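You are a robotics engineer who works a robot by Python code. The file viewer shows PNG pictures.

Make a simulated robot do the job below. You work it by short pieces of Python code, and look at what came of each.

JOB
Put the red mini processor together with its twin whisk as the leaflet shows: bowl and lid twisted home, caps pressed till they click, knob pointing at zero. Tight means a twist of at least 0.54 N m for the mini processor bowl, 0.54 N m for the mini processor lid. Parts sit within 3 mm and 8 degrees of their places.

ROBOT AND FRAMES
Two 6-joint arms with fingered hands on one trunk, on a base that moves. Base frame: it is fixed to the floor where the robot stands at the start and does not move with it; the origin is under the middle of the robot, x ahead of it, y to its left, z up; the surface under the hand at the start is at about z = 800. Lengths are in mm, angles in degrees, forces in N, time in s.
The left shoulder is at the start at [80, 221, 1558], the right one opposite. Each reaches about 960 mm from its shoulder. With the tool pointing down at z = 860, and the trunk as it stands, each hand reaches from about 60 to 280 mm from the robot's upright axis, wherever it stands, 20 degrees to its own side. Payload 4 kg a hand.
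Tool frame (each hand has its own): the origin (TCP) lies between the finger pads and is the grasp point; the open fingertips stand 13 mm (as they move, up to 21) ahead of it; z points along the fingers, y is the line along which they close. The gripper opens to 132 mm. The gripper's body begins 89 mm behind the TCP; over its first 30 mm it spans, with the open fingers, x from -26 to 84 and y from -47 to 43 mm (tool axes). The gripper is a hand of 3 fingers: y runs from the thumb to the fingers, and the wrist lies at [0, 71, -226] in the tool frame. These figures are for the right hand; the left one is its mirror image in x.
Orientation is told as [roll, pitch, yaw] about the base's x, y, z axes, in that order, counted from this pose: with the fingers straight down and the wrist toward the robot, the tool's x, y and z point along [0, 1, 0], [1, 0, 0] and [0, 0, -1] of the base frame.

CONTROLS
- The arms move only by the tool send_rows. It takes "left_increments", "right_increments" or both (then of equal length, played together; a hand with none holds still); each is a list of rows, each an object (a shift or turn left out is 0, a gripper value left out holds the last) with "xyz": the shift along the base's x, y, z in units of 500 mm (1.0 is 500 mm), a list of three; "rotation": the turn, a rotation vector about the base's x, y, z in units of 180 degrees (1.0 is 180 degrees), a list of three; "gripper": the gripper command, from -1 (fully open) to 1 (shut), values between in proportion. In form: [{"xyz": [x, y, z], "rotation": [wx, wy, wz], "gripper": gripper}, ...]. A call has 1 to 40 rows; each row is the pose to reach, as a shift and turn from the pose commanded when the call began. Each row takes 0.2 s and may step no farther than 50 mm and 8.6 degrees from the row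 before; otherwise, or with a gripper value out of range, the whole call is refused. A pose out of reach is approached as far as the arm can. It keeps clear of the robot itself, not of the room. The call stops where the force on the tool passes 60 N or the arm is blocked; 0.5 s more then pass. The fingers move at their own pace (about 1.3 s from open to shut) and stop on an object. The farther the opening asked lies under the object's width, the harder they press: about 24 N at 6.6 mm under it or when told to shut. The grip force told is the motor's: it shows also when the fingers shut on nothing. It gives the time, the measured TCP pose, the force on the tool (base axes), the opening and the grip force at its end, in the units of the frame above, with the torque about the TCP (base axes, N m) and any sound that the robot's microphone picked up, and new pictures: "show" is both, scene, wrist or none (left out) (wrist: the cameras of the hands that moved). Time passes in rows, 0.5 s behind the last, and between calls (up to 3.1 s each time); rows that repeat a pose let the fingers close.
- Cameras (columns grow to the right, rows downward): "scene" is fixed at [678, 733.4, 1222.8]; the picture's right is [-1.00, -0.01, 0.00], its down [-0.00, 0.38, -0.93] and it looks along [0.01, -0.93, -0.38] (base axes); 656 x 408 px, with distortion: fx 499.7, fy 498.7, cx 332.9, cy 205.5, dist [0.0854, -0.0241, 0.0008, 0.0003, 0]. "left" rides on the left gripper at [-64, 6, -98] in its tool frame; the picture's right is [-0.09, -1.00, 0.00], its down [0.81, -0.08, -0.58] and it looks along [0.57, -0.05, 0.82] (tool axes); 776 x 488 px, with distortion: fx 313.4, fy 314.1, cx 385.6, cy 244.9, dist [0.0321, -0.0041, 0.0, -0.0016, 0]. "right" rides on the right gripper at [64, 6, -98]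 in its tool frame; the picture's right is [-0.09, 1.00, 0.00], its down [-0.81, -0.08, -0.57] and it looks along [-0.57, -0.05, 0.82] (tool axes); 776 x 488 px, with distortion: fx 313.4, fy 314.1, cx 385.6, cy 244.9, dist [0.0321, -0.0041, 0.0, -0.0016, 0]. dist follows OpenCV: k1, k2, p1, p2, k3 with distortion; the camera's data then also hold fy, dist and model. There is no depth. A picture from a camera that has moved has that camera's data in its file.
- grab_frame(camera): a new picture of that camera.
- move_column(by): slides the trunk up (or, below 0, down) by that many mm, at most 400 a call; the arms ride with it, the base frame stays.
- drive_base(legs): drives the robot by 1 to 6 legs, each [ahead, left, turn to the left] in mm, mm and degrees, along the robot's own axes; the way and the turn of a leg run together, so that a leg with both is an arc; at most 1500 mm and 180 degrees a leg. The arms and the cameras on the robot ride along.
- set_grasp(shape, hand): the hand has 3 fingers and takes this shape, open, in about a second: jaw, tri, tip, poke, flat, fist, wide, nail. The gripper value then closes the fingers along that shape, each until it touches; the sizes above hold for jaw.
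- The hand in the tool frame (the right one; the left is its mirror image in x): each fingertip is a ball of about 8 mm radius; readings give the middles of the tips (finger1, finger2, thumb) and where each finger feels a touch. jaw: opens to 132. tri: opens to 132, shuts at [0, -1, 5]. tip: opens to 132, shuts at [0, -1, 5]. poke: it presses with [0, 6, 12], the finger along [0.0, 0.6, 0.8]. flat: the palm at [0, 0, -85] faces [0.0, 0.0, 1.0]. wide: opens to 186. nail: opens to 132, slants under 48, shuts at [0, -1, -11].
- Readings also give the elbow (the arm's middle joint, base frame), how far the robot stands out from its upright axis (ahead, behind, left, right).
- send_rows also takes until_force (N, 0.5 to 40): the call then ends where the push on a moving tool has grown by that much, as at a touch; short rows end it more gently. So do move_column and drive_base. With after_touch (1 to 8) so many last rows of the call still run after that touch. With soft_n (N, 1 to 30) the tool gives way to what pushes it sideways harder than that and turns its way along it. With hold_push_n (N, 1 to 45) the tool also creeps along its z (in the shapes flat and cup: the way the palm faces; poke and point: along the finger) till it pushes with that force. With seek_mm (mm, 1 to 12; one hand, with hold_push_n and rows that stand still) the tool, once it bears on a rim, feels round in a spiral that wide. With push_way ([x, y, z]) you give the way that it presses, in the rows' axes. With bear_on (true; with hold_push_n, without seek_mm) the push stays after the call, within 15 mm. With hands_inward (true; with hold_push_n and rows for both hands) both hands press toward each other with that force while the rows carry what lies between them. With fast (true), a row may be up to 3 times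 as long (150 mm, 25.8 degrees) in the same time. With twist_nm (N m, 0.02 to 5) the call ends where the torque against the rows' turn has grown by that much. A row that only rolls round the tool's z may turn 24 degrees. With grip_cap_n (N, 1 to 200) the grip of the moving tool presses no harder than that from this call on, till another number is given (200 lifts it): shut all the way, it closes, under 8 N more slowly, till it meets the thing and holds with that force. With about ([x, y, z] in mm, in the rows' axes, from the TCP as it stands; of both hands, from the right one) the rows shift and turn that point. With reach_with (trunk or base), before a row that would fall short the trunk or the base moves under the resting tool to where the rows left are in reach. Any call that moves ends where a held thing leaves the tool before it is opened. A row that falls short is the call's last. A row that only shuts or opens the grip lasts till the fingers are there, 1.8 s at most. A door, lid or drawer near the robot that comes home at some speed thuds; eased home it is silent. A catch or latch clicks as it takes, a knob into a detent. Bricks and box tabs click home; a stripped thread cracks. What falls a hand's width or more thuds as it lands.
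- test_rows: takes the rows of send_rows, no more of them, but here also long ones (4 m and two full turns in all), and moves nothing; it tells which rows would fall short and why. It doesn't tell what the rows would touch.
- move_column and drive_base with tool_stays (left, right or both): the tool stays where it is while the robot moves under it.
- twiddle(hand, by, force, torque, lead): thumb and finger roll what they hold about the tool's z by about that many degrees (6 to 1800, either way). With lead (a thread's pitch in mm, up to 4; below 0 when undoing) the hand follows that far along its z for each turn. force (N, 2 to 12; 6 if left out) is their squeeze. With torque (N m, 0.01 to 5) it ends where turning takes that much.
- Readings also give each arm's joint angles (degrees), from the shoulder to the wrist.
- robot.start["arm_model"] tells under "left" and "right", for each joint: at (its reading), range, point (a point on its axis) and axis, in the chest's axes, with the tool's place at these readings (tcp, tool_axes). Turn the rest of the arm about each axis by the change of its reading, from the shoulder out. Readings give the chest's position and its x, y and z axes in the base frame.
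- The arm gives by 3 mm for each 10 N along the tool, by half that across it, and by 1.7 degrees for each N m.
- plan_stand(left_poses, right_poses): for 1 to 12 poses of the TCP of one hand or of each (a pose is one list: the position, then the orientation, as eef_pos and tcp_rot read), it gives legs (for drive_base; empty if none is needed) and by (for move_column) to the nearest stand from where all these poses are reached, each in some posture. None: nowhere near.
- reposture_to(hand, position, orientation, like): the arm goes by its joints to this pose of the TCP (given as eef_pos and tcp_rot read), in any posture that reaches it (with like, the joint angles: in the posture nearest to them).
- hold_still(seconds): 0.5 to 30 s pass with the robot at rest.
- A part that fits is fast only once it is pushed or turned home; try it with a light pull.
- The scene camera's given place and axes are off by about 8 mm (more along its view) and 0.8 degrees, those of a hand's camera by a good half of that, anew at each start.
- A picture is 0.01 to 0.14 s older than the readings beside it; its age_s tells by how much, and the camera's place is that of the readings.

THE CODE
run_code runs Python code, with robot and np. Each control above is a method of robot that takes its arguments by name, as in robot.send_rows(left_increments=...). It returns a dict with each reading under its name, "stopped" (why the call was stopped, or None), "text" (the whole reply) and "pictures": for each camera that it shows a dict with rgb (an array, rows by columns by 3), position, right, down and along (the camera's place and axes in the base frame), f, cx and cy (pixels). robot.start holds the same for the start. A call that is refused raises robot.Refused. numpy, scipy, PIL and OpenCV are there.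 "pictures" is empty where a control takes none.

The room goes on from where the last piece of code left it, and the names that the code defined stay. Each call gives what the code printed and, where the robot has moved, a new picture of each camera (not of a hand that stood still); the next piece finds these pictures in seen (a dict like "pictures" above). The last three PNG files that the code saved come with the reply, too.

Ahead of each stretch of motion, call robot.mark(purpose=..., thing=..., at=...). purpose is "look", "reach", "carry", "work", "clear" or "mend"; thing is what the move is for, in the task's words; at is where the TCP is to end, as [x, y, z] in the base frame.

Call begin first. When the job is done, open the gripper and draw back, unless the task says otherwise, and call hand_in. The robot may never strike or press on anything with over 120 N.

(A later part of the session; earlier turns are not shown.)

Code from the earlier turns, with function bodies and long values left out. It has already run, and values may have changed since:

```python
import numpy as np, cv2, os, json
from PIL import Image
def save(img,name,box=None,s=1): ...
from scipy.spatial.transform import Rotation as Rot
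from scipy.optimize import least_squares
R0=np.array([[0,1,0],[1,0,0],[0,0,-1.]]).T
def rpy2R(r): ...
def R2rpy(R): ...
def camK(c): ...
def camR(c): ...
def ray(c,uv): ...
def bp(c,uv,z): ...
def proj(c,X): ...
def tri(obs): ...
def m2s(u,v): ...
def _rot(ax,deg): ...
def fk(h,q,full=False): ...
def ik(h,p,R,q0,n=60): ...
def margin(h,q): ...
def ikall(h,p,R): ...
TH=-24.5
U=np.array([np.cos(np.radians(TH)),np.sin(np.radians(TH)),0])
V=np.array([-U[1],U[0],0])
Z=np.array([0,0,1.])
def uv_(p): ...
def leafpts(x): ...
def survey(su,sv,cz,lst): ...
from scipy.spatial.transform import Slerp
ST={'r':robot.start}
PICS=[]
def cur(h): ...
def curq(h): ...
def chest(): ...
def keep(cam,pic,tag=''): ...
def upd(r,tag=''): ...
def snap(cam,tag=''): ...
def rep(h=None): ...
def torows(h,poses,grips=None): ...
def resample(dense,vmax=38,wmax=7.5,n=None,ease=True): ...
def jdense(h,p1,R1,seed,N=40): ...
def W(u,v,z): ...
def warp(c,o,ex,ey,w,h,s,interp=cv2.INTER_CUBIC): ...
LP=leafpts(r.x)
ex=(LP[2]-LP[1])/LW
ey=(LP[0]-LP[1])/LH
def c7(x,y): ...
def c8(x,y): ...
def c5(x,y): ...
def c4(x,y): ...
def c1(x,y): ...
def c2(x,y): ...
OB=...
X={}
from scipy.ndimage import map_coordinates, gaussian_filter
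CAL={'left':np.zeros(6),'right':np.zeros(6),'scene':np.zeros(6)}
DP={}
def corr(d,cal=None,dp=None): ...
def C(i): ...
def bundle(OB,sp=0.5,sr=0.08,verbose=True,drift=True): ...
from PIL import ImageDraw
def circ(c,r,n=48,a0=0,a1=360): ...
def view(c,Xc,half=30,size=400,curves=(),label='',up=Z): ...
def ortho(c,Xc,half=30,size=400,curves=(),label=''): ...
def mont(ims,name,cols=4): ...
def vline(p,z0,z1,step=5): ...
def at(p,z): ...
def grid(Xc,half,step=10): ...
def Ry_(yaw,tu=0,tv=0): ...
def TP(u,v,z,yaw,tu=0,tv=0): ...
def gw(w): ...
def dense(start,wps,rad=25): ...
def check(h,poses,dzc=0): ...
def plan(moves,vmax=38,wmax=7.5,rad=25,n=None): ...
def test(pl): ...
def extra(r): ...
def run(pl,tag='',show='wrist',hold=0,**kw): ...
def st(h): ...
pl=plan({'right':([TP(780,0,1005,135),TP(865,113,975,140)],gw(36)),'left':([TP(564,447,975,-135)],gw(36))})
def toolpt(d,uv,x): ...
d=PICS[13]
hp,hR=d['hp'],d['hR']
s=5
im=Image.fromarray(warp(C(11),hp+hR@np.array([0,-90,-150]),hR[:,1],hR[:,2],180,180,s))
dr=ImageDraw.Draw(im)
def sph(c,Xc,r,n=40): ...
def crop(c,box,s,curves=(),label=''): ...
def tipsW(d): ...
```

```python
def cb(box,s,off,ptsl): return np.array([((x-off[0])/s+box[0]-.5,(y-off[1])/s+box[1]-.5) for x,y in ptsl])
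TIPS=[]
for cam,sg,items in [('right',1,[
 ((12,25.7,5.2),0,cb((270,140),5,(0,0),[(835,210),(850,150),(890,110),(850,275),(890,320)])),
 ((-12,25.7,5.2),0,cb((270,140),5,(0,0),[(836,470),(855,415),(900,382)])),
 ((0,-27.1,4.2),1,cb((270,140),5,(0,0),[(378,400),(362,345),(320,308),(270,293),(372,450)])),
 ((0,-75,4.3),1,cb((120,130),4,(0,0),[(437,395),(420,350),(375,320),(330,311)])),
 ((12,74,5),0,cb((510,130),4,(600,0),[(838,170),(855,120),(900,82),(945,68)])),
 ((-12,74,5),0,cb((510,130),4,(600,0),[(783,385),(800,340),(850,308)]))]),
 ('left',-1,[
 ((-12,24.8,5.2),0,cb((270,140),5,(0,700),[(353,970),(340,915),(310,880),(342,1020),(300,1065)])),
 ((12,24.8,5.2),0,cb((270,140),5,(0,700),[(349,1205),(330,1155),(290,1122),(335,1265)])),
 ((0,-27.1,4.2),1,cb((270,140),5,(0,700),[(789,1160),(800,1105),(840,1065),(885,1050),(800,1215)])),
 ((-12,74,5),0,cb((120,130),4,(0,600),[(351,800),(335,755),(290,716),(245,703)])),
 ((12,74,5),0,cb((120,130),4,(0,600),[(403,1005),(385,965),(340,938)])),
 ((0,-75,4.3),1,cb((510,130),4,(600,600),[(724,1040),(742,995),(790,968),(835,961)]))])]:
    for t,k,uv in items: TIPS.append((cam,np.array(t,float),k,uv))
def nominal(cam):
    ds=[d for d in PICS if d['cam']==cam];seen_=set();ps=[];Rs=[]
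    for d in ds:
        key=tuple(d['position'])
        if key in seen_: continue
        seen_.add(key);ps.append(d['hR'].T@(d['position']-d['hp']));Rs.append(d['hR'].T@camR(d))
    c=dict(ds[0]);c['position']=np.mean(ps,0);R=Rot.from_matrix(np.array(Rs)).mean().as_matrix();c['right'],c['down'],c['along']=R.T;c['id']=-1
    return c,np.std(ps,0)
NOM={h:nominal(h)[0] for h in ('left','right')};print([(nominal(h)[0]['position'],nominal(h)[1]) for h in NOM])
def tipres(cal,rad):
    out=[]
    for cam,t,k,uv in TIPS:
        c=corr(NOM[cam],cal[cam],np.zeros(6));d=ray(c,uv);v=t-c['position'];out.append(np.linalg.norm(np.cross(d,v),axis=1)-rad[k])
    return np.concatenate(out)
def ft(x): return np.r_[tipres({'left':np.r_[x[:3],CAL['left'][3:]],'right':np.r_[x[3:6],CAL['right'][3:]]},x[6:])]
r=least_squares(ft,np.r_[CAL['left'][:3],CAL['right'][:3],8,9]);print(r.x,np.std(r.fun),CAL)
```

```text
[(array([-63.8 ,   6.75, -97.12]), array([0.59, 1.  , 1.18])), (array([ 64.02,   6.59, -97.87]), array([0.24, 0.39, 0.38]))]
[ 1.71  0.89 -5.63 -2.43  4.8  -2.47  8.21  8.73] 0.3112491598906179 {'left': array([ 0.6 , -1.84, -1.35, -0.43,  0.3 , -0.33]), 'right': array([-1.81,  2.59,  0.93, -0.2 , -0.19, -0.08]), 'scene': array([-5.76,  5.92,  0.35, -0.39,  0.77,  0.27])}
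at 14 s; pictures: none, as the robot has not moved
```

```python
def elems(c,X0,model):
    """sample points and tangents of a solid of revolution; ('arc',r,dz,which) or ('side',r0,dz0,r1,dz1)"""
    o=np.array(c['position']);h=(o-X0)[:2];D=np.linalg.norm(h);a0=np.arctan2(h[1],h[0]);Ps=[];Ts=[]
    for m in model:
        if m[0]=='arc':
            r,dz,wh=m[1:4];b=np.arccos(min(r/D,1)) if D>r else 0
            if wh=='all': lo,hi=0,2*np.pi
            elif wh=='far': lo,hi=b+.1,2*np.pi-b-.1
            elif wh=='near': lo,hi=-b+.1,b-.1
            else: lo,hi=np.radians(wh)
            if hi<=lo: continue
            a=a0+np.linspace(lo,hi,max(5,int((hi-lo)*min(max(r*.7,4),20))),endpoint=wh!='all')
            Ps.append(X0+np.c_[r*np.cos(a),r*np.sin(a),0*a+dz]);Ts.append(np.c_[-np.sin(a),np.cos(a),0*a])
        else:
            r0,z0,r1,z1=m[1:5]
            if D<=max(r0,r1): continue
            t=np.linspace(.1,.9,max(3,int(abs(z1-z0)/2)))
            for sg in (-1,1):
                r=r0+(r1-r0)*t;a=a0+sg*np.arccos(r/D)
                Ps.append(X0+np.c_[r*np.cos(a),r*np.sin(a),z0+(z1-z0)*t]);Ts.append(np.tile(Z,(len(t),1)))
    return np.vstack(Ps),np.vstack(Ts)
_G={}
def fimg(c):
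    k=c['id']
    if k not in _G:
        if len(_G)>12:_G.clear()
        _G[k]=gaussian_filter(np.sqrt(c['rgb'].astype(np.float32))*16,(.5,.5,0))
    return _G[k]
def edges(c,Ps,Ts,k=3):
    uv=proj(c,Ps);t=proj(c,Ps+Ts*.1)-uv;t/=np.linalg.norm(t,axis=1)[:,None];n=np.c_[-t[:,1],t[:,0]]
    s=np.arange(-k-.5,k+.51,.25);im=fimg(c);prof=0
    for o in (-1,0,1):
        q=uv[:,None]+s[None,:,None]*n[:,None]+o*t[:,None]*.8
        prof=prof+np.stack([map_coordinates(im[...,ch],[q[...,1],q[...,0]],order=1,mode='nearest') for ch in range(3)],-1)/3
    g=np.linalg.norm(prof[:,4:]-prof[:,:-4],axis=2);sm=s[2:-2]
    j=np.argmax(g*np.exp(-.5*(sm/(k*1.2))**2),axis=1);ii=np.arange(len(j));jj=np.clip(j,1,len(sm)-2)
    a,b,cc=g[ii,jj-1],g[ii,jj],g[ii,jj+1];den=a-2*b+cc;off=np.where(den<-1e-6,.5*(a-cc)/np.minimum(den,-1e-6),0).clip(-1,1)
    ok=(j>0)&(j<len(sm)-1)&(b>4)&(uv[:,0]>2)&(uv[:,1]>2)&(uv[:,0]<im.shape[1]-3)&(uv[:,1]<im.shape[0]-3)
    return uv+(sm[jj]+off*.25)[:,None]*n,n,ok
def fingermask(c,uv):
    """True where a pixel is hidden by the own fingers (rough capsule model)"""
    if c['cam']=='scene' or c.get('tips') is None: return np.zeros(len(uv),bool)
    d=np.atleast_2d(ray(c,uv))@c['hR'];o=c['hR'].T@(c['position']-c['hp']);m=np.zeros(len(d),bool)
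    for a,b,r in fingercaps(c['tips']):
        for t in np.linspace(0,1,8):
            v=a+(b-a)*t-o;m|=(np.linalg.norm(np.cross(d,v),axis=1)<r+1)&(d@v>0)
    return m
def fingercaps(tips):
    out=[]
    for i,t in enumerate(tips):
        t=np.array(t,float);s=-1 if i==2 else 1;y=abs(t[1]);x=t[0]
        xb=0 if i==2 else np.sign(x if abs(x)>3 else 0)*12
        dj=np.array([x,s*np.interp(y,[8,25,74,104],[22,38,76,100]),t[2]-19]);mj=np.array([xb,s*np.interp(y,[8,25,74,104],[40,47,66,75]),-45]);bj=np.array([xb,s*30,-88])
        rr=1 if i==2 else 0
        out+=[(t,dj,8.3+rr*.6),(dj,mj,10+rr),(mj,bj,11.5+rr)]
    return out
def fit(cs,X0,model,dims=(),freez=False,ks=(5,3,2),mask=True,show=None,half=None,ex=None):
    """model: list or function(dims)->list"""
    mf=model if callable(model) else (lambda d:model);x=np.r_[X0[:2],[X0[2]] if freez else [],dims];nz=3 if freez else 2
    gx=lambda x:np.r_[x[:2],x[2] if freez else X0[2]]
    for k in ks:
        E=[]
        for c in cs:
            Ps,Ts=elems(c,gx(x),mf(x[nz:]));e,n,ok=edges(c,Ps,Ts,k)
            if mask: ok&=~fingermask(c,e)
            if ex: ok&=~ex(c,Ps,e)
            # jacobian of sample points by the parameters
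            J=[]
            for j in range(len(x)):
                if j<nz: J.append(np.tile(np.eye(3)[j],(len(Ps),1)))
                else:
                    for h_ in (1e-3,-1e-3):
                        x2=x.copy();x2[j]+=h_;P2=elems(c,gx(x2),mf(x2[nz:]))[0]
                        if len(P2)==len(Ps): J.append((P2-Ps)/h_);break
            E.append((c,Ps[ok],np.array(J)[:,ok],e[ok],n[ok]))
        f=lambda dx:np.concatenate([((proj(c,Ps+np.tensordot(dx,J,1))-e)*n).sum(1) for c,Ps,J,e,n in E if len(Ps)]+[dx*.02])
        r=least_squares(f,np.zeros(len(x)),loss='cauchy',f_scale=.5);x=x+r.x
    Xf=gx(x);res=r.fun[:-len(x)]
    info='n=%d med=%.2f inl=%.2f'%(len(res),np.median(np.abs(res)),np.mean(np.abs(res)<.7))
    if show is not None:
        for c,Ps,J,e,n in E:
            Pm=elems(c,Xf,mf(x[nz:]))[0];ctr=(Pm.max(0)+Pm.min(0))/2;hh=half or np.linalg.norm(Pm-ctr,axis=1).max()*1.35
            show.append(view(c,ctr,hh,400,[Pm],''))
    return Xf,x[nz:],info
def cyl(r,h,ch=0.7): return [('arc',r-ch*.3,0,'far'),('arc',r-ch*.3,-h,'near'),('side',r,0,r,-h)]
def bundle(OB,sp=0.6,sr=0.08,verbose=True,drift=True):
    ids=sorted({i for o in OB.values() for i in o});hid=[i for i in ids if PICS[i]['cam']!='scene'];names=[k for k in OB if len(OB[k])>=2]
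    for k in names:
        if k not in X: X[k]=tri([(C(i),np.array(uv)) for i,uv in OB[k].items()])[0]
    x0=np.r_[CAL['left'],CAL['right'],CAL['scene'],np.zeros(3),np.zeros(6*len(hid)),np.concatenate([X[k] for k in names]),8.2,8.7]
    per={i:([j for j,k in enumerate(names) if i in OB[k]],np.array([OB[k][i] for k in names if i in OB[k]])) for i in ids}
    def unpack(x):
        cal={'left':x[:6],'right':x[6:12],'scene':x[12:18]};dr=x[18:21];dp={i:x[21+6*j:27+6*j].copy() for j,i in enumerate(hid)}
        raw=np.concatenate([dp[i]/np.r_[[sp]*3,[sr]*3] for i in hid])
        for i in hid:
            if i<6:
                p=PICS[i]['position'];dp[i]=dp[i]+np.r_[dr[0]-np.radians(dr[2])*p[1],dr[1]+np.radians(dr[2])*p[0],0,0,0,dr[2]]
        return cal,dr,dp,raw,x[21+6*len(hid):-2].reshape(-1,3)
    def f(x,parts=False):
        cal,dr,dp,raw,Xs=unpack(x);res={}
        for i in ids:
            if len(per[i][0])==0: continue
            c=corr(PICS[i],cal[PICS[i]['cam']],dp.get(i,np.zeros(6)));res[i]=(proj(c,Xs[per[i][0]])-per[i][1])
        if parts: return res
        pri=np.r_[cal['left']/np.r_[[3.]*3,[.35]*3],cal['right']/np.r_[[3.]*3,[.35]*3],cal['scene']/np.r_[[8.]*3,[.8]*3],dr/(np.array([3,3,.3]) if drift else 1e-3),raw,tipres(cal,x[-2:])/1.0]
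        e=np.concatenate([v.ravel() for v in res.values()])/0.35
        e=np.sign(e)*np.sqrt(2*4*(np.sqrt(1+e*e/4)-1))
        return np.r_[e,pri]
    r=least_squares(f,x0,method='lm',xtol=1e-5,ftol=1e-5);cal,dr,dp,raw,Xs=unpack(r.x)
    CAL.update({k:v.copy() for k,v in cal.items()});DP.update(dp)
    for j,k in enumerate(names): X[k]=Xs[j]
    res=f(r.x,True);cov=np.linalg.inv(r.jac.T@r.jac);sd=np.sqrt(np.diag(cov))
    if verbose:
        print('cal',CAL,'drift',dr,'tips',r.x[-2:],np.std(tipres(cal,r.x[-2:])));print('sd',sd[:21])
        for i in res:
            e=np.linalg.norm(res[i],axis=1);d=PICS[i]
            print(i,d['cam'],'rms %.2f'%np.sqrt((e**2).mean()),dp.get(i),'tcp-cam',(d['hp']+d['hR']@NOM[d['cam']]['position']-d['position']) if i in dp else '',[(names[j],round(float(a),1)) for j,a in zip(per[i][0],e) if a>1.0])
    return r
def rimobs(k,i,r,wh='all',show=None,ks=(4,2.5,2)):
    c=C(i);Xf,d,info=fit([c],X[k],lambda d:[('arc',d[0],0,wh)],[r],show=show,ks=ks);uv=proj(c,Xf)
    print(k,i,'shift',uv_(Xf-X[k])[:2],'r',d,info,'old',np.array(OB[k].get(i,(0,0)))-uv if i in OB[k] else '');return uv
sh=[];new={}
for k,r_,ids in [('cover_c',5.8,[4,5,7,9,12,13]),('cover_l',3.3,[7,9,12,13]),('cover_r',3.3,[7,9,12,13]),('knob',16,[2,5,13]),('pusher',15,[2,5,13]),('holder',7.2,[1,4,8,10])]:
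    for i in ids: new[k,i]=rimobs(k,i,r_,show=sh)
mont([s.resize((240,240)) for s in sh],'a.png',6)
```

```text
cover_c 4 shift [ 0.37 -1.24] r [5.13] n=25 med=0.09 inl=1.00 old [0.16 0.26]
cover_c 5 shift [-0.8  -1.19] r [4.81] n=25 med=0.05 inl=1.00 old [0.5  0.43]
cover_c 7 shift [ 0.01 -0.43] r [5.73] n=25 med=0.10 inl=1.00 old [-0.06 -0.27]
cover_c 9 shift [-0.08 -0.04] r [6.] n=26 med=0.11 inl=1.00 old [ 0.47 -0.18]
cover_c 12 shift [-0.27  2.07] r [6.41] n=28 med=0.11 inl=0.93 old 
cover_c 13 shift [ 0.14 -0.77] r [5.57] n=25 med=0.09 inl=1.00 old 
cover_l 7 shift [-0.15 -0.48] r [2.9] n=25 med=0.04 inl=1.00 old [0.36 0.15]
cover_l 9 shift [-0.19 -0.19] r [3.16] n=25 med=0.05 inl=1.00 old [ 0.44 -0.16]
cover_l 12 shift [-0.12  1.72] r [3.47] n=25 med=0.10 inl=1.00 old 
cover_l 13 shift [ 0.04 -0.4 ] r [2.86] n=25 med=0.11 inl=1.00 old 
cover_r 7 shift [-0.21 -0.3 ] r [2.67] n=25 med=0.03 inl=1.00 old [-0.1   0.34]
cover_r 9 shift [-0.19  0.18] r [3.1] n=25 med=0.06 inl=1.00 old [0.46 0.12]
cover_r 12 shift [-0.69  2.3 ] r [3.49] n=25 med=0.05 inl=0.92 old 
cover_r 13 shift [-0.03 -0.88] r [2.63] n=25 med=0.09 inl=1.00 old 
knob 2 shift [0.15 1.73] r [16.25] n=70 med=0.09 inl=0.99 old [ 0.69 -1.17]
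knob 5 shift [ 0.05 -0.26] r [16.33] n=71 med=0.08 inl=1.00 old [0.14 0.18]
knob 13 shift [0.7  1.54] r [16.2] n=71 med=0.13 inl=0.96 old 
pusher 2 shift [-0.93 -0.14] r [16.08] n=67 med=0.76 inl=0.46 old [-0.98 -1.  ]
pusher 5 shift [-0.95  0.78] r [15.23] n=66 med=0.19 inl=0.89 old [0.32 0.43]
pusher 13 shift [0.08 1.84] r [14.69] n=49 med=0.15 inl=1.00 old 
holder 1 shift [-0.23  0.32] r [6.25] n=27 med=0.24 inl=1.00 old [0.72 0.39]
holder 4 shift [0.35 0.14] r [6.63] n=29 med=0.15 inl=1.00 old [-0.13 -1.14]
holder 8 shift [0.33 0.92] r [6.57] n=28 med=0.10 inl=1.00 old [-0.46 -0.19]
holder 10 shift [-0.46  0.39] r [6.64] n=29 med=0.11 inl=1.00 old [ 0.11 -1.3 ]
at 14 s; pictures: a.png
```

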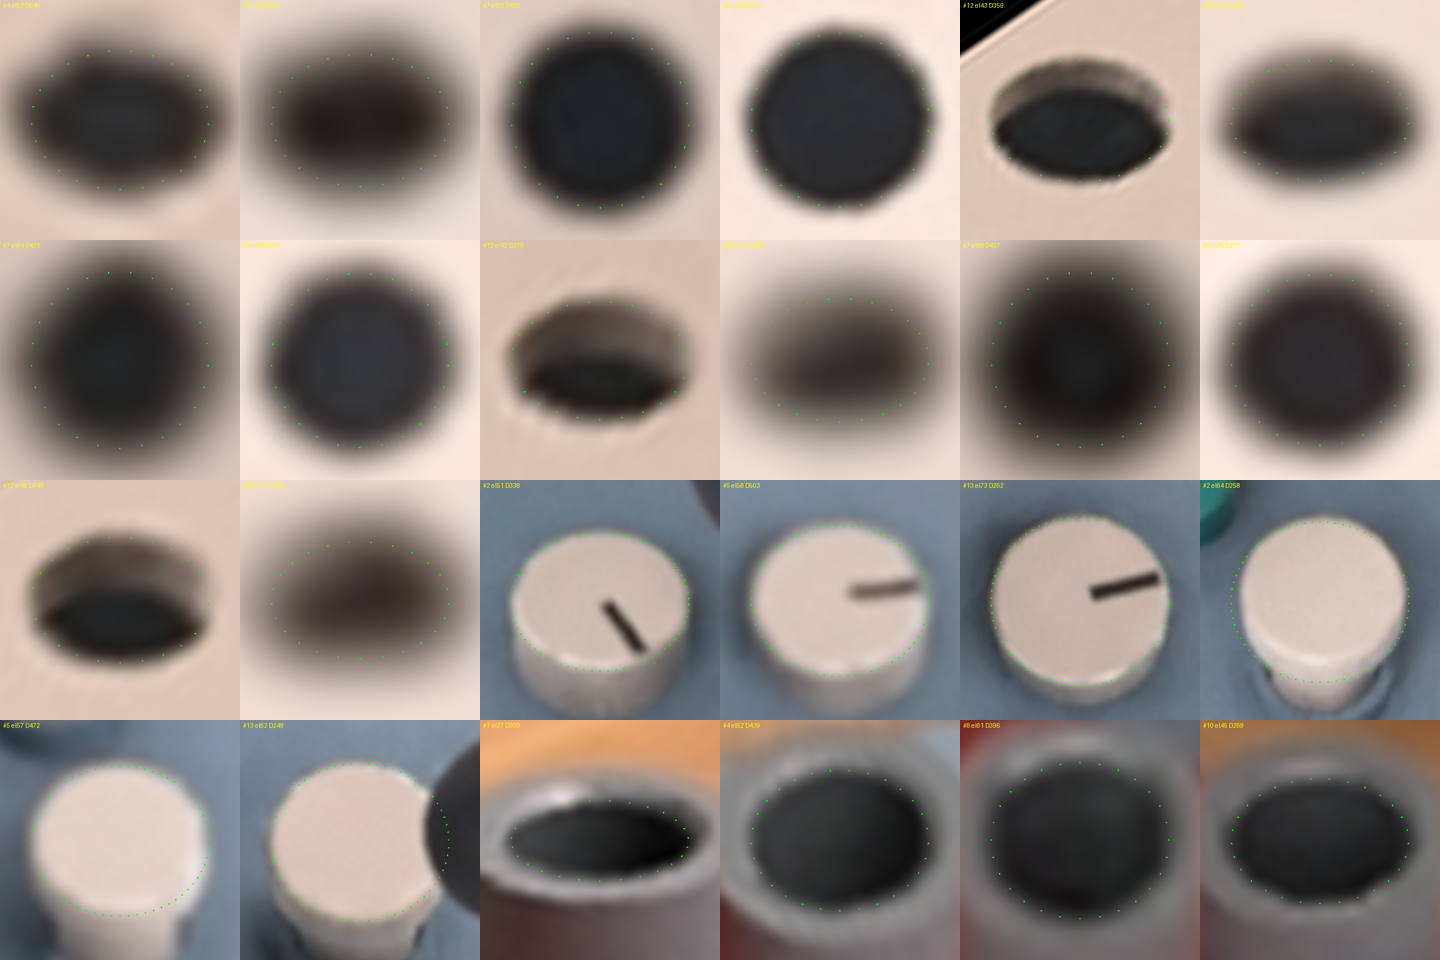

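```python
def fimg(c):
    k=c['id']
    if k not in _G:
        if len(_G)>12:_G.clear()
        _G[k]=gaussian_filter(c['rgb'].astype(np.float32),(.5,.5,0))
    return _G[k]
_G.clear()
for (k,i),uv in new.items():
    if k in ('cover_c','cover_l','cover_r') and i in (7,9,12): OB[k][i]=uv
MOD={'knob':cyl(16,14.5),'teal':cyl(11,13),'redcap':cyl(11.5,12),'coupling':[('arc',4.6,0,'far'),('side',4.8,-1,4.8,-6),('side',10.5,-14,10.5,-37),('arc',10.3,-37,'near')],
 'pusher':[('arc',14.8,0,'far'),('side',15,0,15,-8)],'spindle':[('arc',4.8,0,'far'),('side',5,0,5,-10),('arc',15,-26,'near')]}
sh=[]
for k,ids in [('knob',[0,2,4,5,13]),('teal',[0,2,5,13]),('redcap',[0,4,5,13]),('coupling',[0,7,9,12,13])]:
    for i in ids:
        Xf,_,info=fit([C(i)],X[k],MOD[k],show=sh);OB[k][i]=proj(C(i),Xf);print(k,i,uv_(Xf-X[k]),info)
OB['blue1'][13]=(435.5,41);OB['spindle'][13]=(406,271);OB['pusher'][13]=new['pusher',13];OB['carrier_c'][12]=(592,183.5);OB['carrier_c'][13]=(382.5,357.5)
mont([s.resize((240,240)) for s in sh],'a.png',6)
r=bundle(OB)
for k in X: print(k,uv_(X[k]))
```

```text
knob 0 [ 0.88 -0.5   0.  ] n=73 med=0.47 inl=0.79
knob 2 [0.16 2.13 0.  ] n=78 med=0.19 inl=0.92
knob 4 [0.33 2.43 0.  ] n=78 med=0.19 inl=0.77
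knob 5 [ 0.43 -0.15  0.  ] n=68 med=0.14 inl=0.94
knob 13 [0.91 1.43 0.  ] n=72 med=0.28 inl=0.88
teal 0 [ 1.31 -0.17  0.  ] n=55 med=0.22 inl=0.96
teal 2 [0.3  1.05 0.  ] n=56 med=0.23 inl=0.84
teal 5 [ 0.13 -0.31  0.  ] n=55 med=0.23 inl=0.84
teal 13 [0.25 1.3  0.  ] n=52 med=0.20 inl=0.92
redcap 0 [1.75 0.09 0.  ] n=57 med=0.22 inl=1.00
redcap 4 [0.35 0.88 0.  ] n=57 med=0.12 inl=1.00
redcap 5 [ 0.02 -0.4   0.  ] n=57 med=0.10 inl=1.00
redcap 13 [1.37 0.9  0.  ] n=58 med=0.38 inl=0.83
coupling 0 [ 1.65 -0.37  0.  ] n=60 med=0.20 inl=0.98
coupling 7 [ 0.56 -1.19  0.  ] n=58 med=0.16 inl=0.95
coupling 9 [-0.26 -0.53  0.  ] n=59 med=0.12 inl=1.00
coupling 12 [ 0.67 -0.13  0.  ] n=53 med=0.57 inl=0.57
coupling 13 [ 1.58 -2.82  0.  ] n=59 med=0.14 inl=1.00
cal {'left': array([ 1.36,  0.86, -4.68, -0.35,  0.26, -0.35]), 'right': array([-1.98,  4.58, -2.12, -0.23, -0.17, -0.14]), 'scene': array([-6.7 ,  2.64, -1.42, -0.4 ,  0.82,  0.37])} drift [ 0.75 -0.58  0.09] tips [8.07 9.16] 0.3529361946246263
sd [0.5  0.41 0.73 0.09 0.09 0.09 0.45 0.43 0.72 0.09 0.08 0.09 1.63 1.87 1.9  0.12 0.1  0.13 0.61 0.92 0.06]
0 scene rms 0.48 None tcp-cam  [('matFL', 1.1)]
1 right rms 0.36 [ 1.11  0.29 -0.05  0.04  0.02  0.04] tcp-cam [ 0.27 -0.08 -0.34] []
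2 left rms 0.51 [ 0.87  0.38 -0.27  0.02  0.    0.14] tcp-cam [-0.58  0.83  0.6 ] []
4 right rms 0.64 [ 1.34 -0.03 -0.04 -0.07  0.04  0.12] tcp-cam [ 0.32 -0.41  0.28] [('spindle', 1.3)]
5 left rms 0.37 [-0.11  0.64  0.41 -0.01 -0.04  0.05] tcp-cam [0.78 0.64 1.42] []
7 left rms 0.75 [ 0.3   0.19  0.03 -0.    0.    0.  ] tcp-cam [ 0.69  0.41 -1.47] [('whisk1', 2.2)]
8 right rms 0.61 [ 0.02  0.57  0.45  0.11 -0.06  0.05] tcp-cam [-0.48  0.33  0.41] [('pin_knob', 1.3)]
9 left rms 0.44 [ 0.   -0.07  0.   -0.01 -0.02 -0.05] tcp-cam [-0.74 -0.41  0.81] []
10 right rms 0.69 [-0.02  0.19  0.1   0.01 -0.05 -0.03] tcp-cam [ 0.48 -0.31  0.2 ] [('holder', 1.6)]
12 right rms 0.11 [-0.07 -0.28 -0.27 -0.04 -0.    0.01] tcp-cam [-0.16  0.18 -0.55] []
13 left rms 0.33 [-0.3  -0.59 -0.35  0.05  0.06  0.05] tcp-cam [-1.79  0.38 -1.35] []
cover_c [676.28 284.31 830.42]
cover_l [682.12 306.05 830.47]
cover_r [670.39 262.63 830.42]
shaft [754.87  27.97 897.05]
pin_teal [702.   -82.79 889.69]
pin_knob [754.2  -84.04 889.38]
zero [753.84 -57.32 882.87]
holder [811.98 -89.18 904.79]
orange [553.6  201.74 819.65]
yellow1 [553.7  312.63 820.01]
knob [591.61 500.12 825.9 ]
teal [564.54 448.   823.71]
blue1 [544.79 508.37 819.61]
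redcap [676.68 542.23 822.3 ]
pusher [585.29 399.91 853.49]
spindle [645.25 404.6  890.09]
blue2 [849.56 320.31 820.54]
yellow2 [882.25 471.17 820.55]
whisk1 [845.57 190.74 887.59]
whisk2 [ 748.43 -202.64  887.59]
dpusher [ 808.03 -263.74  861.2 ]
green [586.86 -90.25 823.06]
coupling [865.63 112.54 847.67]
carrier_c [782.4  267.4  830.94]
matFL [528.66 576.44 808.05]
spat_top [868.   -27.97 935.37]
spat_neck [866.34 -30.69 888.73]
at 14 s; pictures: a.png
```

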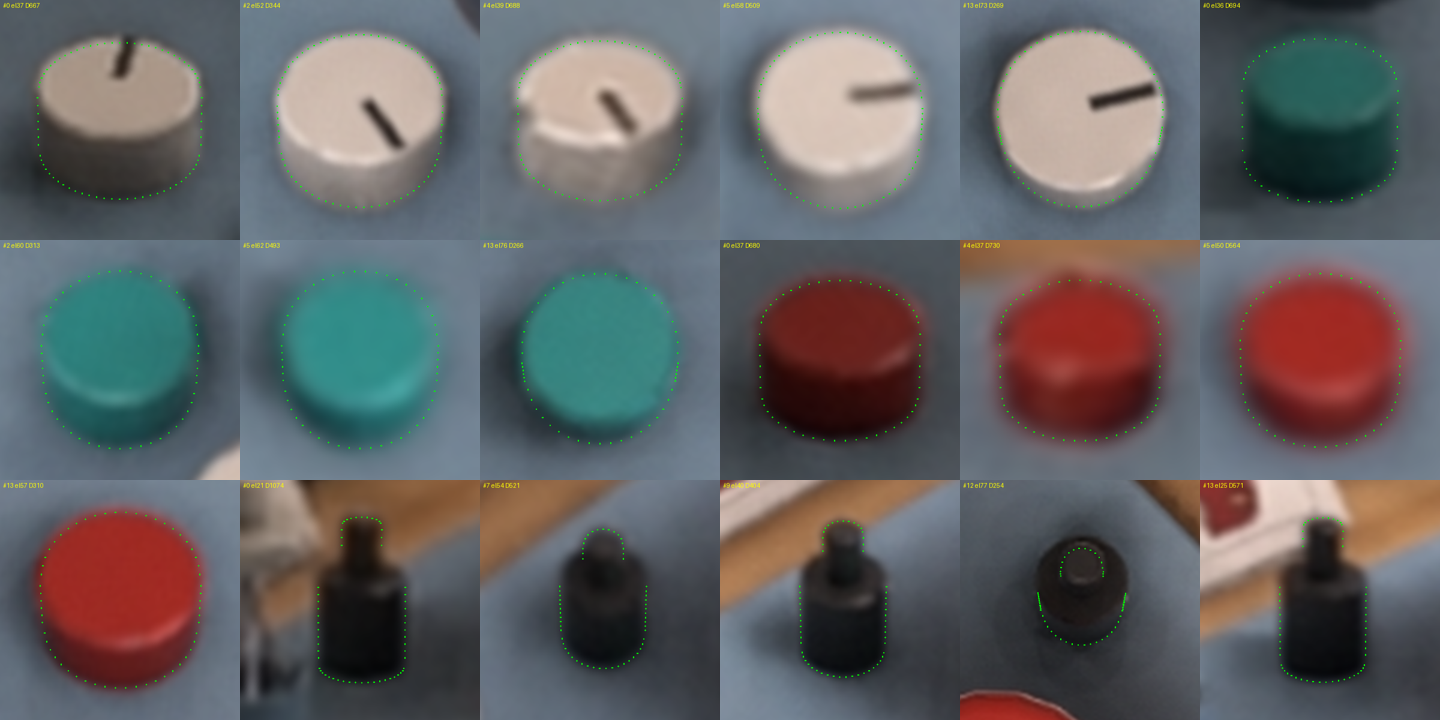

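```python
r=upd(robot.move_column(by=-70));st('left');st('right')
a=snap('left','hover');b=snap('right','hover');sh=[]
MOD['coupling']=[('arc',4.7,0,'far'),('arc',10.3,-14,'far'),('side',10.5,-14,10.5,-37.5),('arc',10.3,-37.5,'near')]
MOD['teal']=cyl(11,13.5);MOD['knob']=cyl(16,15.8)
for k,d in [('teal',a),('knob',a),('coupling',b),('coupling',PICS[12])]:
    Xf,_,info=fit([corr(d)],X[k],MOD[k],show=sh);print(k,uv_(Xf),info);OB[k][d['id']]=proj(corr(d),Xf)
mont(sh,'a.png')
def tcpcam(d):
    n=NOM[d['cam']];R=camR(d)@camR(n).T;return d['position']-R@n['position'],R
for i in (12,15,13,14): print(i,uv_(tcpcam(PICS[i])[0]),uv_(PICS[i]['hp']),R2rpy(tcpcam(PICS[i])[1]),R2rpy(PICS[i]['hR']))
```

```text
left uvz [565.  447.3 902.8] rpy [   0.    -0.3 -134.6] F [ 0.1  0.2 -0.4] T [-0.01 -0.02  0.01] w 36.3 g 0.0 q [  21.   -6.  133.  -15.  -90. -161.] cz 1331.2 t 15.7 stop: None
  right uvz [864.7 113.8 905.2] rpy [  0.    0.2 140.3] F [ 1.2 -0.1  0.4] T [0.02 0.01 0.02] w 36.7 g 0.0 q [ -29.   48.   52.  -37.  -84. -113.] cz 1331.2 t 15.7 stop: None
  pic 14 left hover
  pic 15 right hover
teal [564.98 447.91 823.71] n=53 med=0.23 inl=0.91
knob [592.34 500.38 825.9 ] n=78 med=0.19 inl=0.90
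coupling [865.85 113.7  847.67] n=70 med=0.94 inl=0.40
coupling [866.77 113.44 847.67] n=70 med=0.50 inl=0.60
12 [865.82 113.64 974.65] [865.33 114.01 974.1 ] [  0.     0.22 115.49] [  0.    0.2 115.8]
15 [865.98 112.88 905.59] [864.65 113.81 905.2 ] [ -0.03   0.18 115.73] [  0.    0.2 115.8]
13 [565.45 448.84 973.56] [563.74 448.57 972.2 ] [   0.01   -0.33 -159.19] [   0.    -0.3 -159.1]
14 [565.88 447.92 904.14] [564.99 447.27 902.8 ] [  -0.01   -0.27 -159.16] [   0.    -0.3 -159.1]
at 16 s; pictures: scene, right, left, a.png
```

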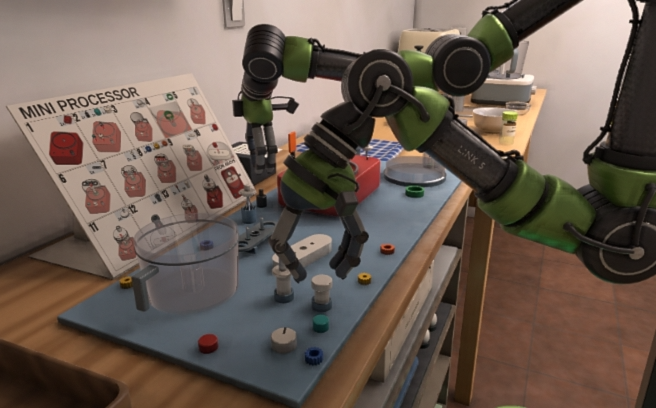

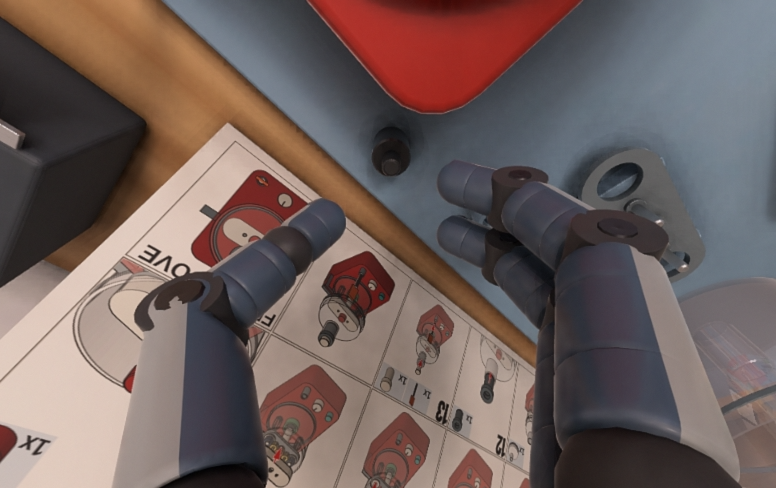

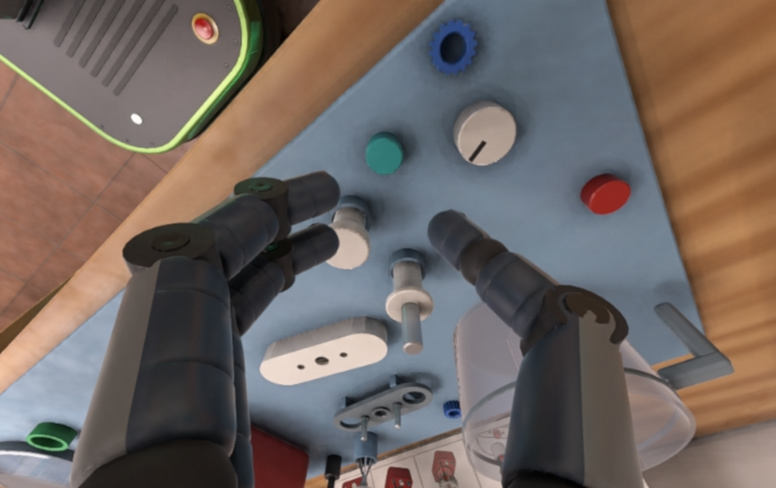

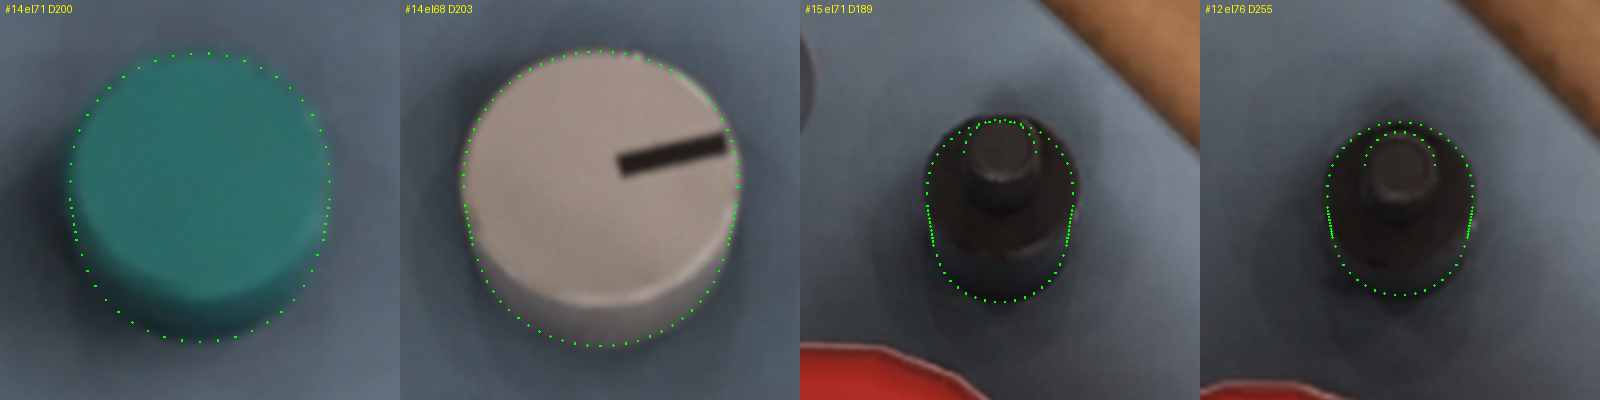

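```python
def best(h):
    """TCP pose: mean of the reading and of the camera's given place, if a picture from this rest exists"""
    r=ST['r'];p=np.array(r[h+'_eef_pos'],float);R=rpy2R(r[h+'_tcp_rot'])
    for d in PICS[::-1][:8]:
        if d['cam']==h and np.allclose(d['hp'],p,atol=.01):
            p2,R2=tcpcam(d);return (p+p2)/2,Rot.from_matrix([R,R2]).mean().as_matrix()
    return p,R
def cur0(h):
    r=ST['r'];return np.array(r[h+'_eef_pos'],float),rpy2R(r[h+'_tcp_rot'])
def keep(cam,pic,tag=''):
    d=dict(pic);d['cam']=cam;d['tag']=tag;d['id']=len(PICS)
    if cam!='scene':
        d['hp'],d['hR']=cur0(cam);d['tips']=ST['r'].get(cam+'_fingertips')
        p2,R2=tcpcam(d);d['bp']=(d['hp']+p2)/2;d['bR']=Rot.from_matrix([d['hR'],R2]).mean().as_matrix()
    PICS.append(d);return d
cur=best
def Ct(d):
    """camera rigidly on the best TCP estimate, so that hand and picture share their noise"""
    if isinstance(d,int): d=PICS[d]
    if 'bp' not in d: p2,R2=tcpcam(d);d['bp']=(d['hp']+p2)/2;d['bR']=Rot.from_matrix([d['hR'],R2]).mean().as_matrix()
    n=corr(NOM[d['cam']],CAL[d['cam']],np.zeros(6));c=dict(d);c['position']=d['bp']+d['bR']@n['position'];c['right'],c['down'],c['along']=(d['bR']@camR(n)).T;c['hp'],c['hR']=d['bp'],d['bR'];return c
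def gpose(Xc,z,yaw,yoff=0,tu=0,tv=0):
    R=Ry_(yaw,tu,tv);return (at(Xc,z)-R[:,1]*yoff,R)
def grip(hs,g=1.0,tag='grip',show='wrist',n=1,**kw):
    if isinstance(hs,str): hs=[hs]
    a={h+'_increments':[{'gripper':float(g[h] if isinstance(g,dict) else g)}]*n for h in hs}
    if show: kw['show']=show
    r=upd(robot.send_rows(**a,**kw),tag);extra(r)
    for h in hs: st(h);print('   tips',r[h+'_fingertips'])
    return r
def extra(r):
    keys=set(robot.start.keys());ls=[l for l in r['text'].split('\n') if l.split(':')[0] not in keys and 'joints allow' not in l]
    if ls: print('  >>',' | '.join(ls))
X['coupling']=W(866.3,113.3,848)
pl=plan({'right':([gpose(X['coupling'],831,140,1.7)],None),'left':([gpose(W(564.9,447.9,0),825.3,-135,1.7)],None)},vmax=22)
if test(pl):
    run(pl,'at grasp')
```

```text
right 6 margin 20 err 0.2 qend [ -28.   52.   32.  -39.  -71. -103.]
left 6 margin 12 err 0.1 qend [  21.  -10.  123.  -16.  -75. -157.]
every row is in reach
  pic 16 right at grasp
  pic 17 left at grasp
  >> left_touch: [[-12.2, 25.1, 13.7], [10.6, 25.4, 14.2], [-0.5, -29.0, 14.1]]
  right uvz [867.  112.6 830.9] rpy [  0.   -0.3 140. ] F [-0.7 -0.1  0.1] T [ 0.02  0.02 -0.01] w 36.7 g 0.0 q [ -28.   50.   36.  -38.  -73. -104.] cz 1329.8 t 17.5 stop: None
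  left uvz [565.6 447.9 825.8] rpy [   0.2    0.1 -135.2] F [-1.   0.5  7.9] T [-0.03  0.11  0.01] w 36.6 g 0.0 q [  22.  -11.  124.  -15.  -75. -158.] cz 1329.8 t 17.5 stop: None
at 17 s; pictures: scene, right, left
```

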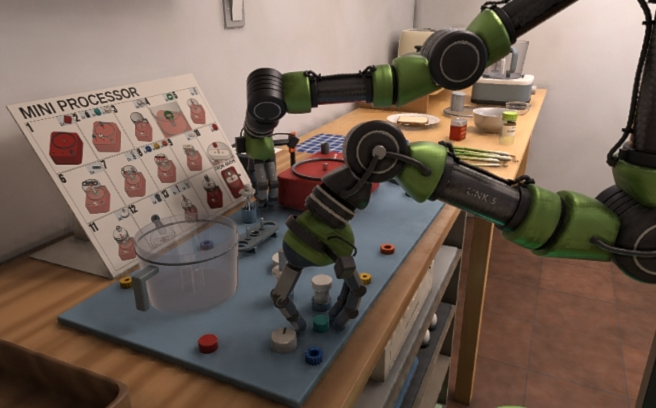

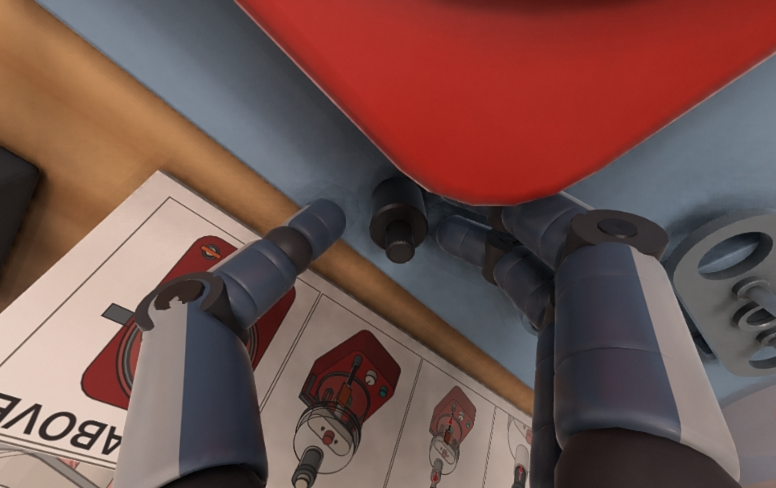

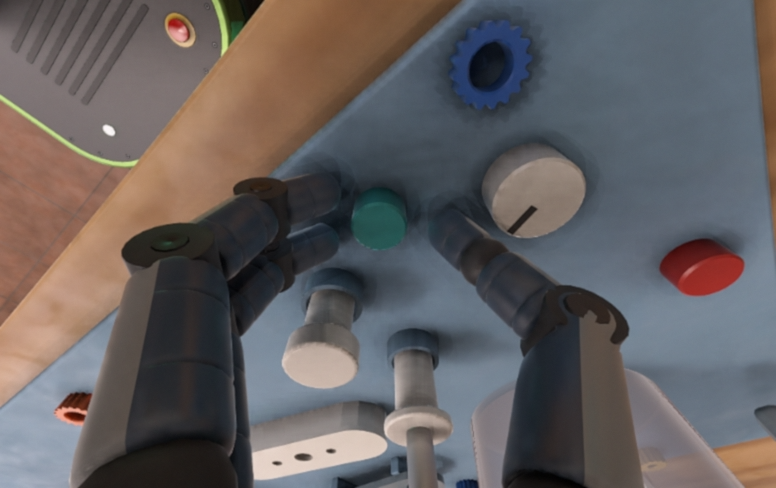

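```python
up=[0,0,3/500]
r=upd(robot.send_rows(left_increments=[{'xyz':up},{'xyz':up,'gripper':1.0}],right_increments=[{'xyz':[0,0,1/500]},{'xyz':[0,0,1/500],'gripper':1.0}],show='wrist'),'gripped');extra(r)
for h in ('left','right'): st(h);print(r[h+'_fingertips'])
```

```text
pic 18 right gripped
  pic 19 left gripped
  >> left_touch: [[-7.6, 12.2, 3.7], [6.9, 10.6, 2.8], [-0.9, -7.1, 2.4]] | right_touch: [[8.1, 9.2, 4.4], [-8.8, 9.5, 5.2], [0.5, -8.1, 3.2]]
  left uvz [565.  448.1 826.3] rpy [   0.2   -0.  -135.2] F [0.3 0.  0.4] T [ 0.01 -0.   -0.04] w 15.2 g 24.0 q [  22.  -11.  124.  -15.  -76. -158.] cz 1330.8 t 19.4 stop: None
[[-12.3, 14.8, 5.7], [12.0, 12.0, 4.2], [0.1, -12.5, 2.3]]
  right uvz [867.2 112.3 830.9] rpy [ -0.   -0.3 140.1] F [ 0.2 -0.4 -0.3] T [-0.04  0.01  0.01] w 14.6 g 17.0 q [ -28.   50.   36.  -38.  -73. -104.] cz 1330.8 t 19.4 stop: None
[[12.0, 13.2, 5.5], [-11.7, 14.9, 5.3], [0.0, -13.6, 2.7]]
at 19 s; pictures: scene, right, left
```

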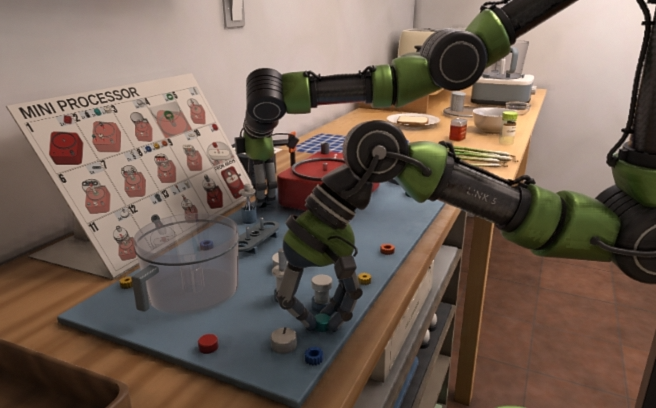

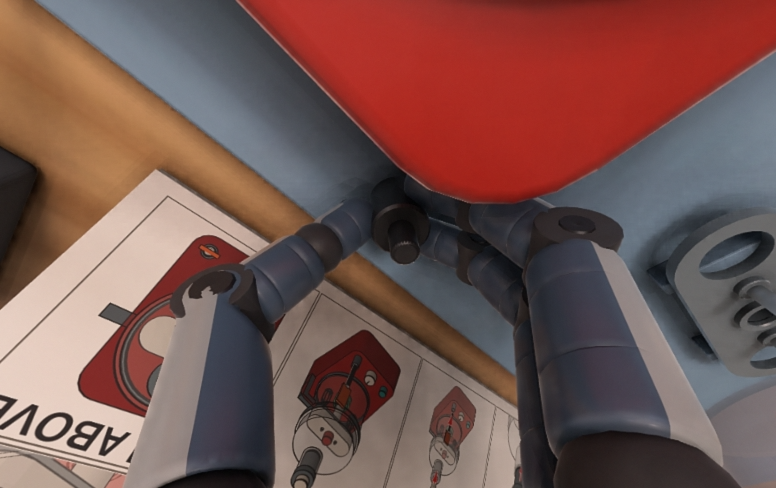

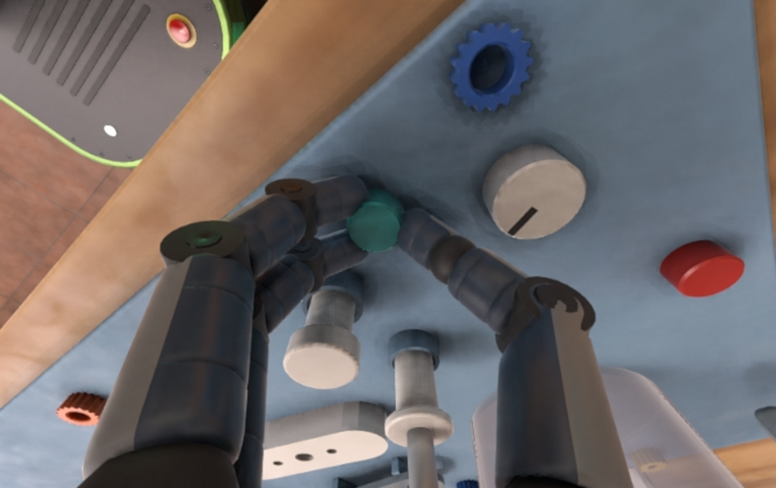

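```python
pr_,_=cur('right');pl_,Rl=cur('left')
robot.mark(purpose='carry',thing='coupling',at=list(at(X['shaft'],903)))
pl=plan({'right':([(at(pr_,945),cur('right')[1]),gpose(X['shaft'],945,140,1.7),gpose(X['shaft'],937,140,1.7)],None),'left':([(at(pl_,935),Rl),TP(600,300,960,-145)],None)},vmax=30,rad=20)
if test(pl): run(pl,'hover shaft')
```

```text
right 11 margin 14 err 0.1 qend [ -26.   27.   95.  -36. -100. -128.]
left 11 margin 10 err 0.1 qend [  -6.    2.  136.  -26. -104. -153.]
every row is in reach
  pic 20 right hover shaft
  pic 21 left hover shaft
  >> left_touch: [[-7.7, 10.9, 4.4], [6.8, 8.9, 3.4], [-0.6, -8.1, 2.2]] | right_touch: [[8.0, 8.7, 3.5], [-9.3, 10.2, 3.3], [0.3, -7.7, 2.3]]
  right uvz [756.   25.9 938. ] rpy [  0.    0.2 139.6] F [ 0.8 -0.7  0.4] T [-0.02  0.01 -0.02] w 14.7 g 24.7 q [ -26.   27.   96.  -37. -101. -128.] cz 1329.8 t 22.9 stop: None
  left uvz [601.8 302.3 961.8] rpy [  -0.2    0.2 -144.8] F [-0.1  0.8 -0.6] T [0.01 0.04 0.02] w 14.2 g 23.7 q [  -6.    2.  137.  -26. -104. -154.] cz 1329.8 t 22.9 stop: None
at 23 s; pictures: scene, right, left
```

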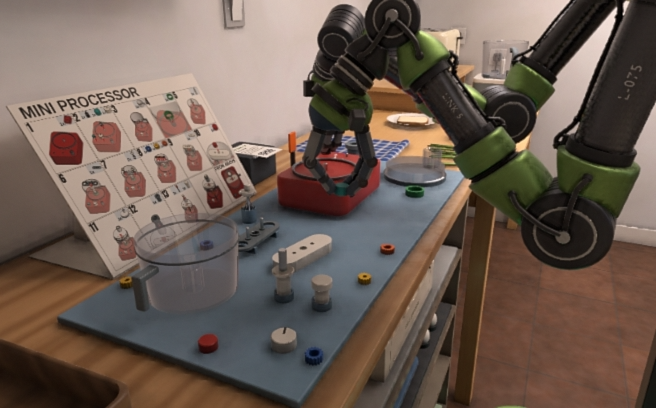

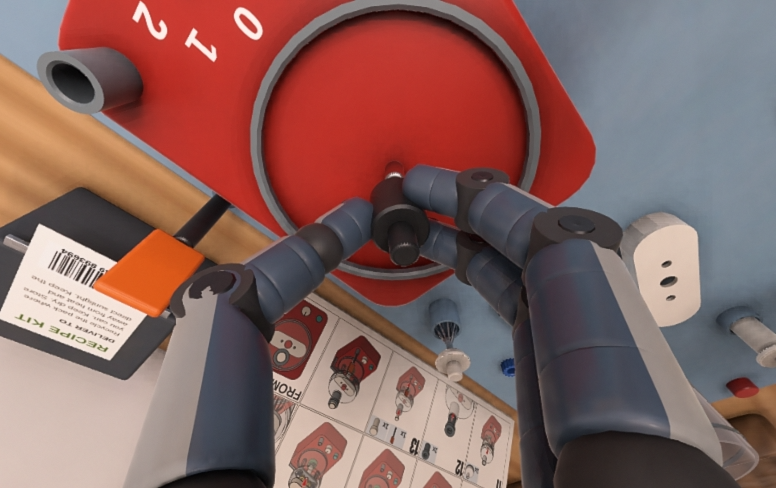

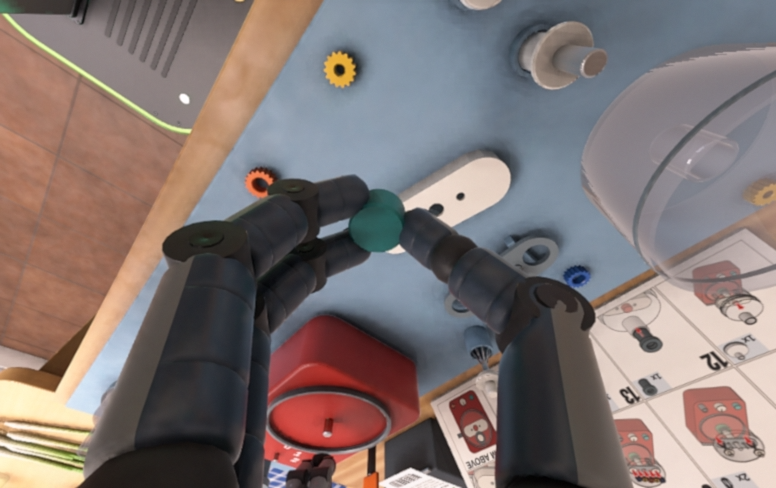

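```python
sh=[]
Xf,d,info=fit([C(i) for i in (0,2,4,5,13,14,17)],X['knob'],lambda d:cyl(d[0],d[1]),[16,15.8],freez=True);print('knob',uv_(Xf),d,info)
Xf,d,info=fit([C(i) for i in (0,2,5,13,14,17)],X['teal'],lambda d:cyl(d[0],d[1]),[11,13.5],freez=True);print('teal',uv_(Xf),d,info)
Xf,d,info=fit([C(i) for i in (0,4,5,13,14,17)],X['redcap'],lambda d:cyl(d[0],d[1]),[11.5,12],freez=True);print('redcap',uv_(Xf),d,info)
ringm=lambda d:[('arc',d[0],0,'far'),('arc',d[1],0,'near')]
ring=lambda d:[('arc',d[0],0,(100,260)),('arc',d[1],0,(-70,70))]
Xr=at(X['shaft'],889)
Xf,d,info=fit([C(i) for i in (1,4,7,8,10,21)],Xr,ring,[71,66],freez=True,show=sh);print('ring',uv_(Xf),d,info)
X['ring']=Xf;RD=d
c=Ct(20);Xf,d,info=fit([c],X['ring'],[('arc',RD[0],0,'all'),('arc',RD[1],0,'all')],show=sh,ks=(3,2,1.5));print('ring20',uv_(Xf),d,info)
mont(sh,'a.png')
mont([crop(Ct(i),(350,150,450,280),6) for i in (16,18,20)],'b.png')
```

```text
knob [591.8  500.24 826.25] [15.95 15.61] n=483 med=0.33 inl=0.82
teal [564.47 447.7  824.62] [10.57 14.65] n=322 med=0.40 inl=0.80
redcap [676.86 542.26 822.35] [11.68 12.35] n=336 med=0.35 inl=0.78
ring [755.84  28.64 886.57] [67.18 66.26] n=535 med=0.38 inl=0.68
ring20 [755.47  28.55 886.57] [] n=137 med=0.54 inl=0.54
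at 23 s; pictures: a.png, b.png
```

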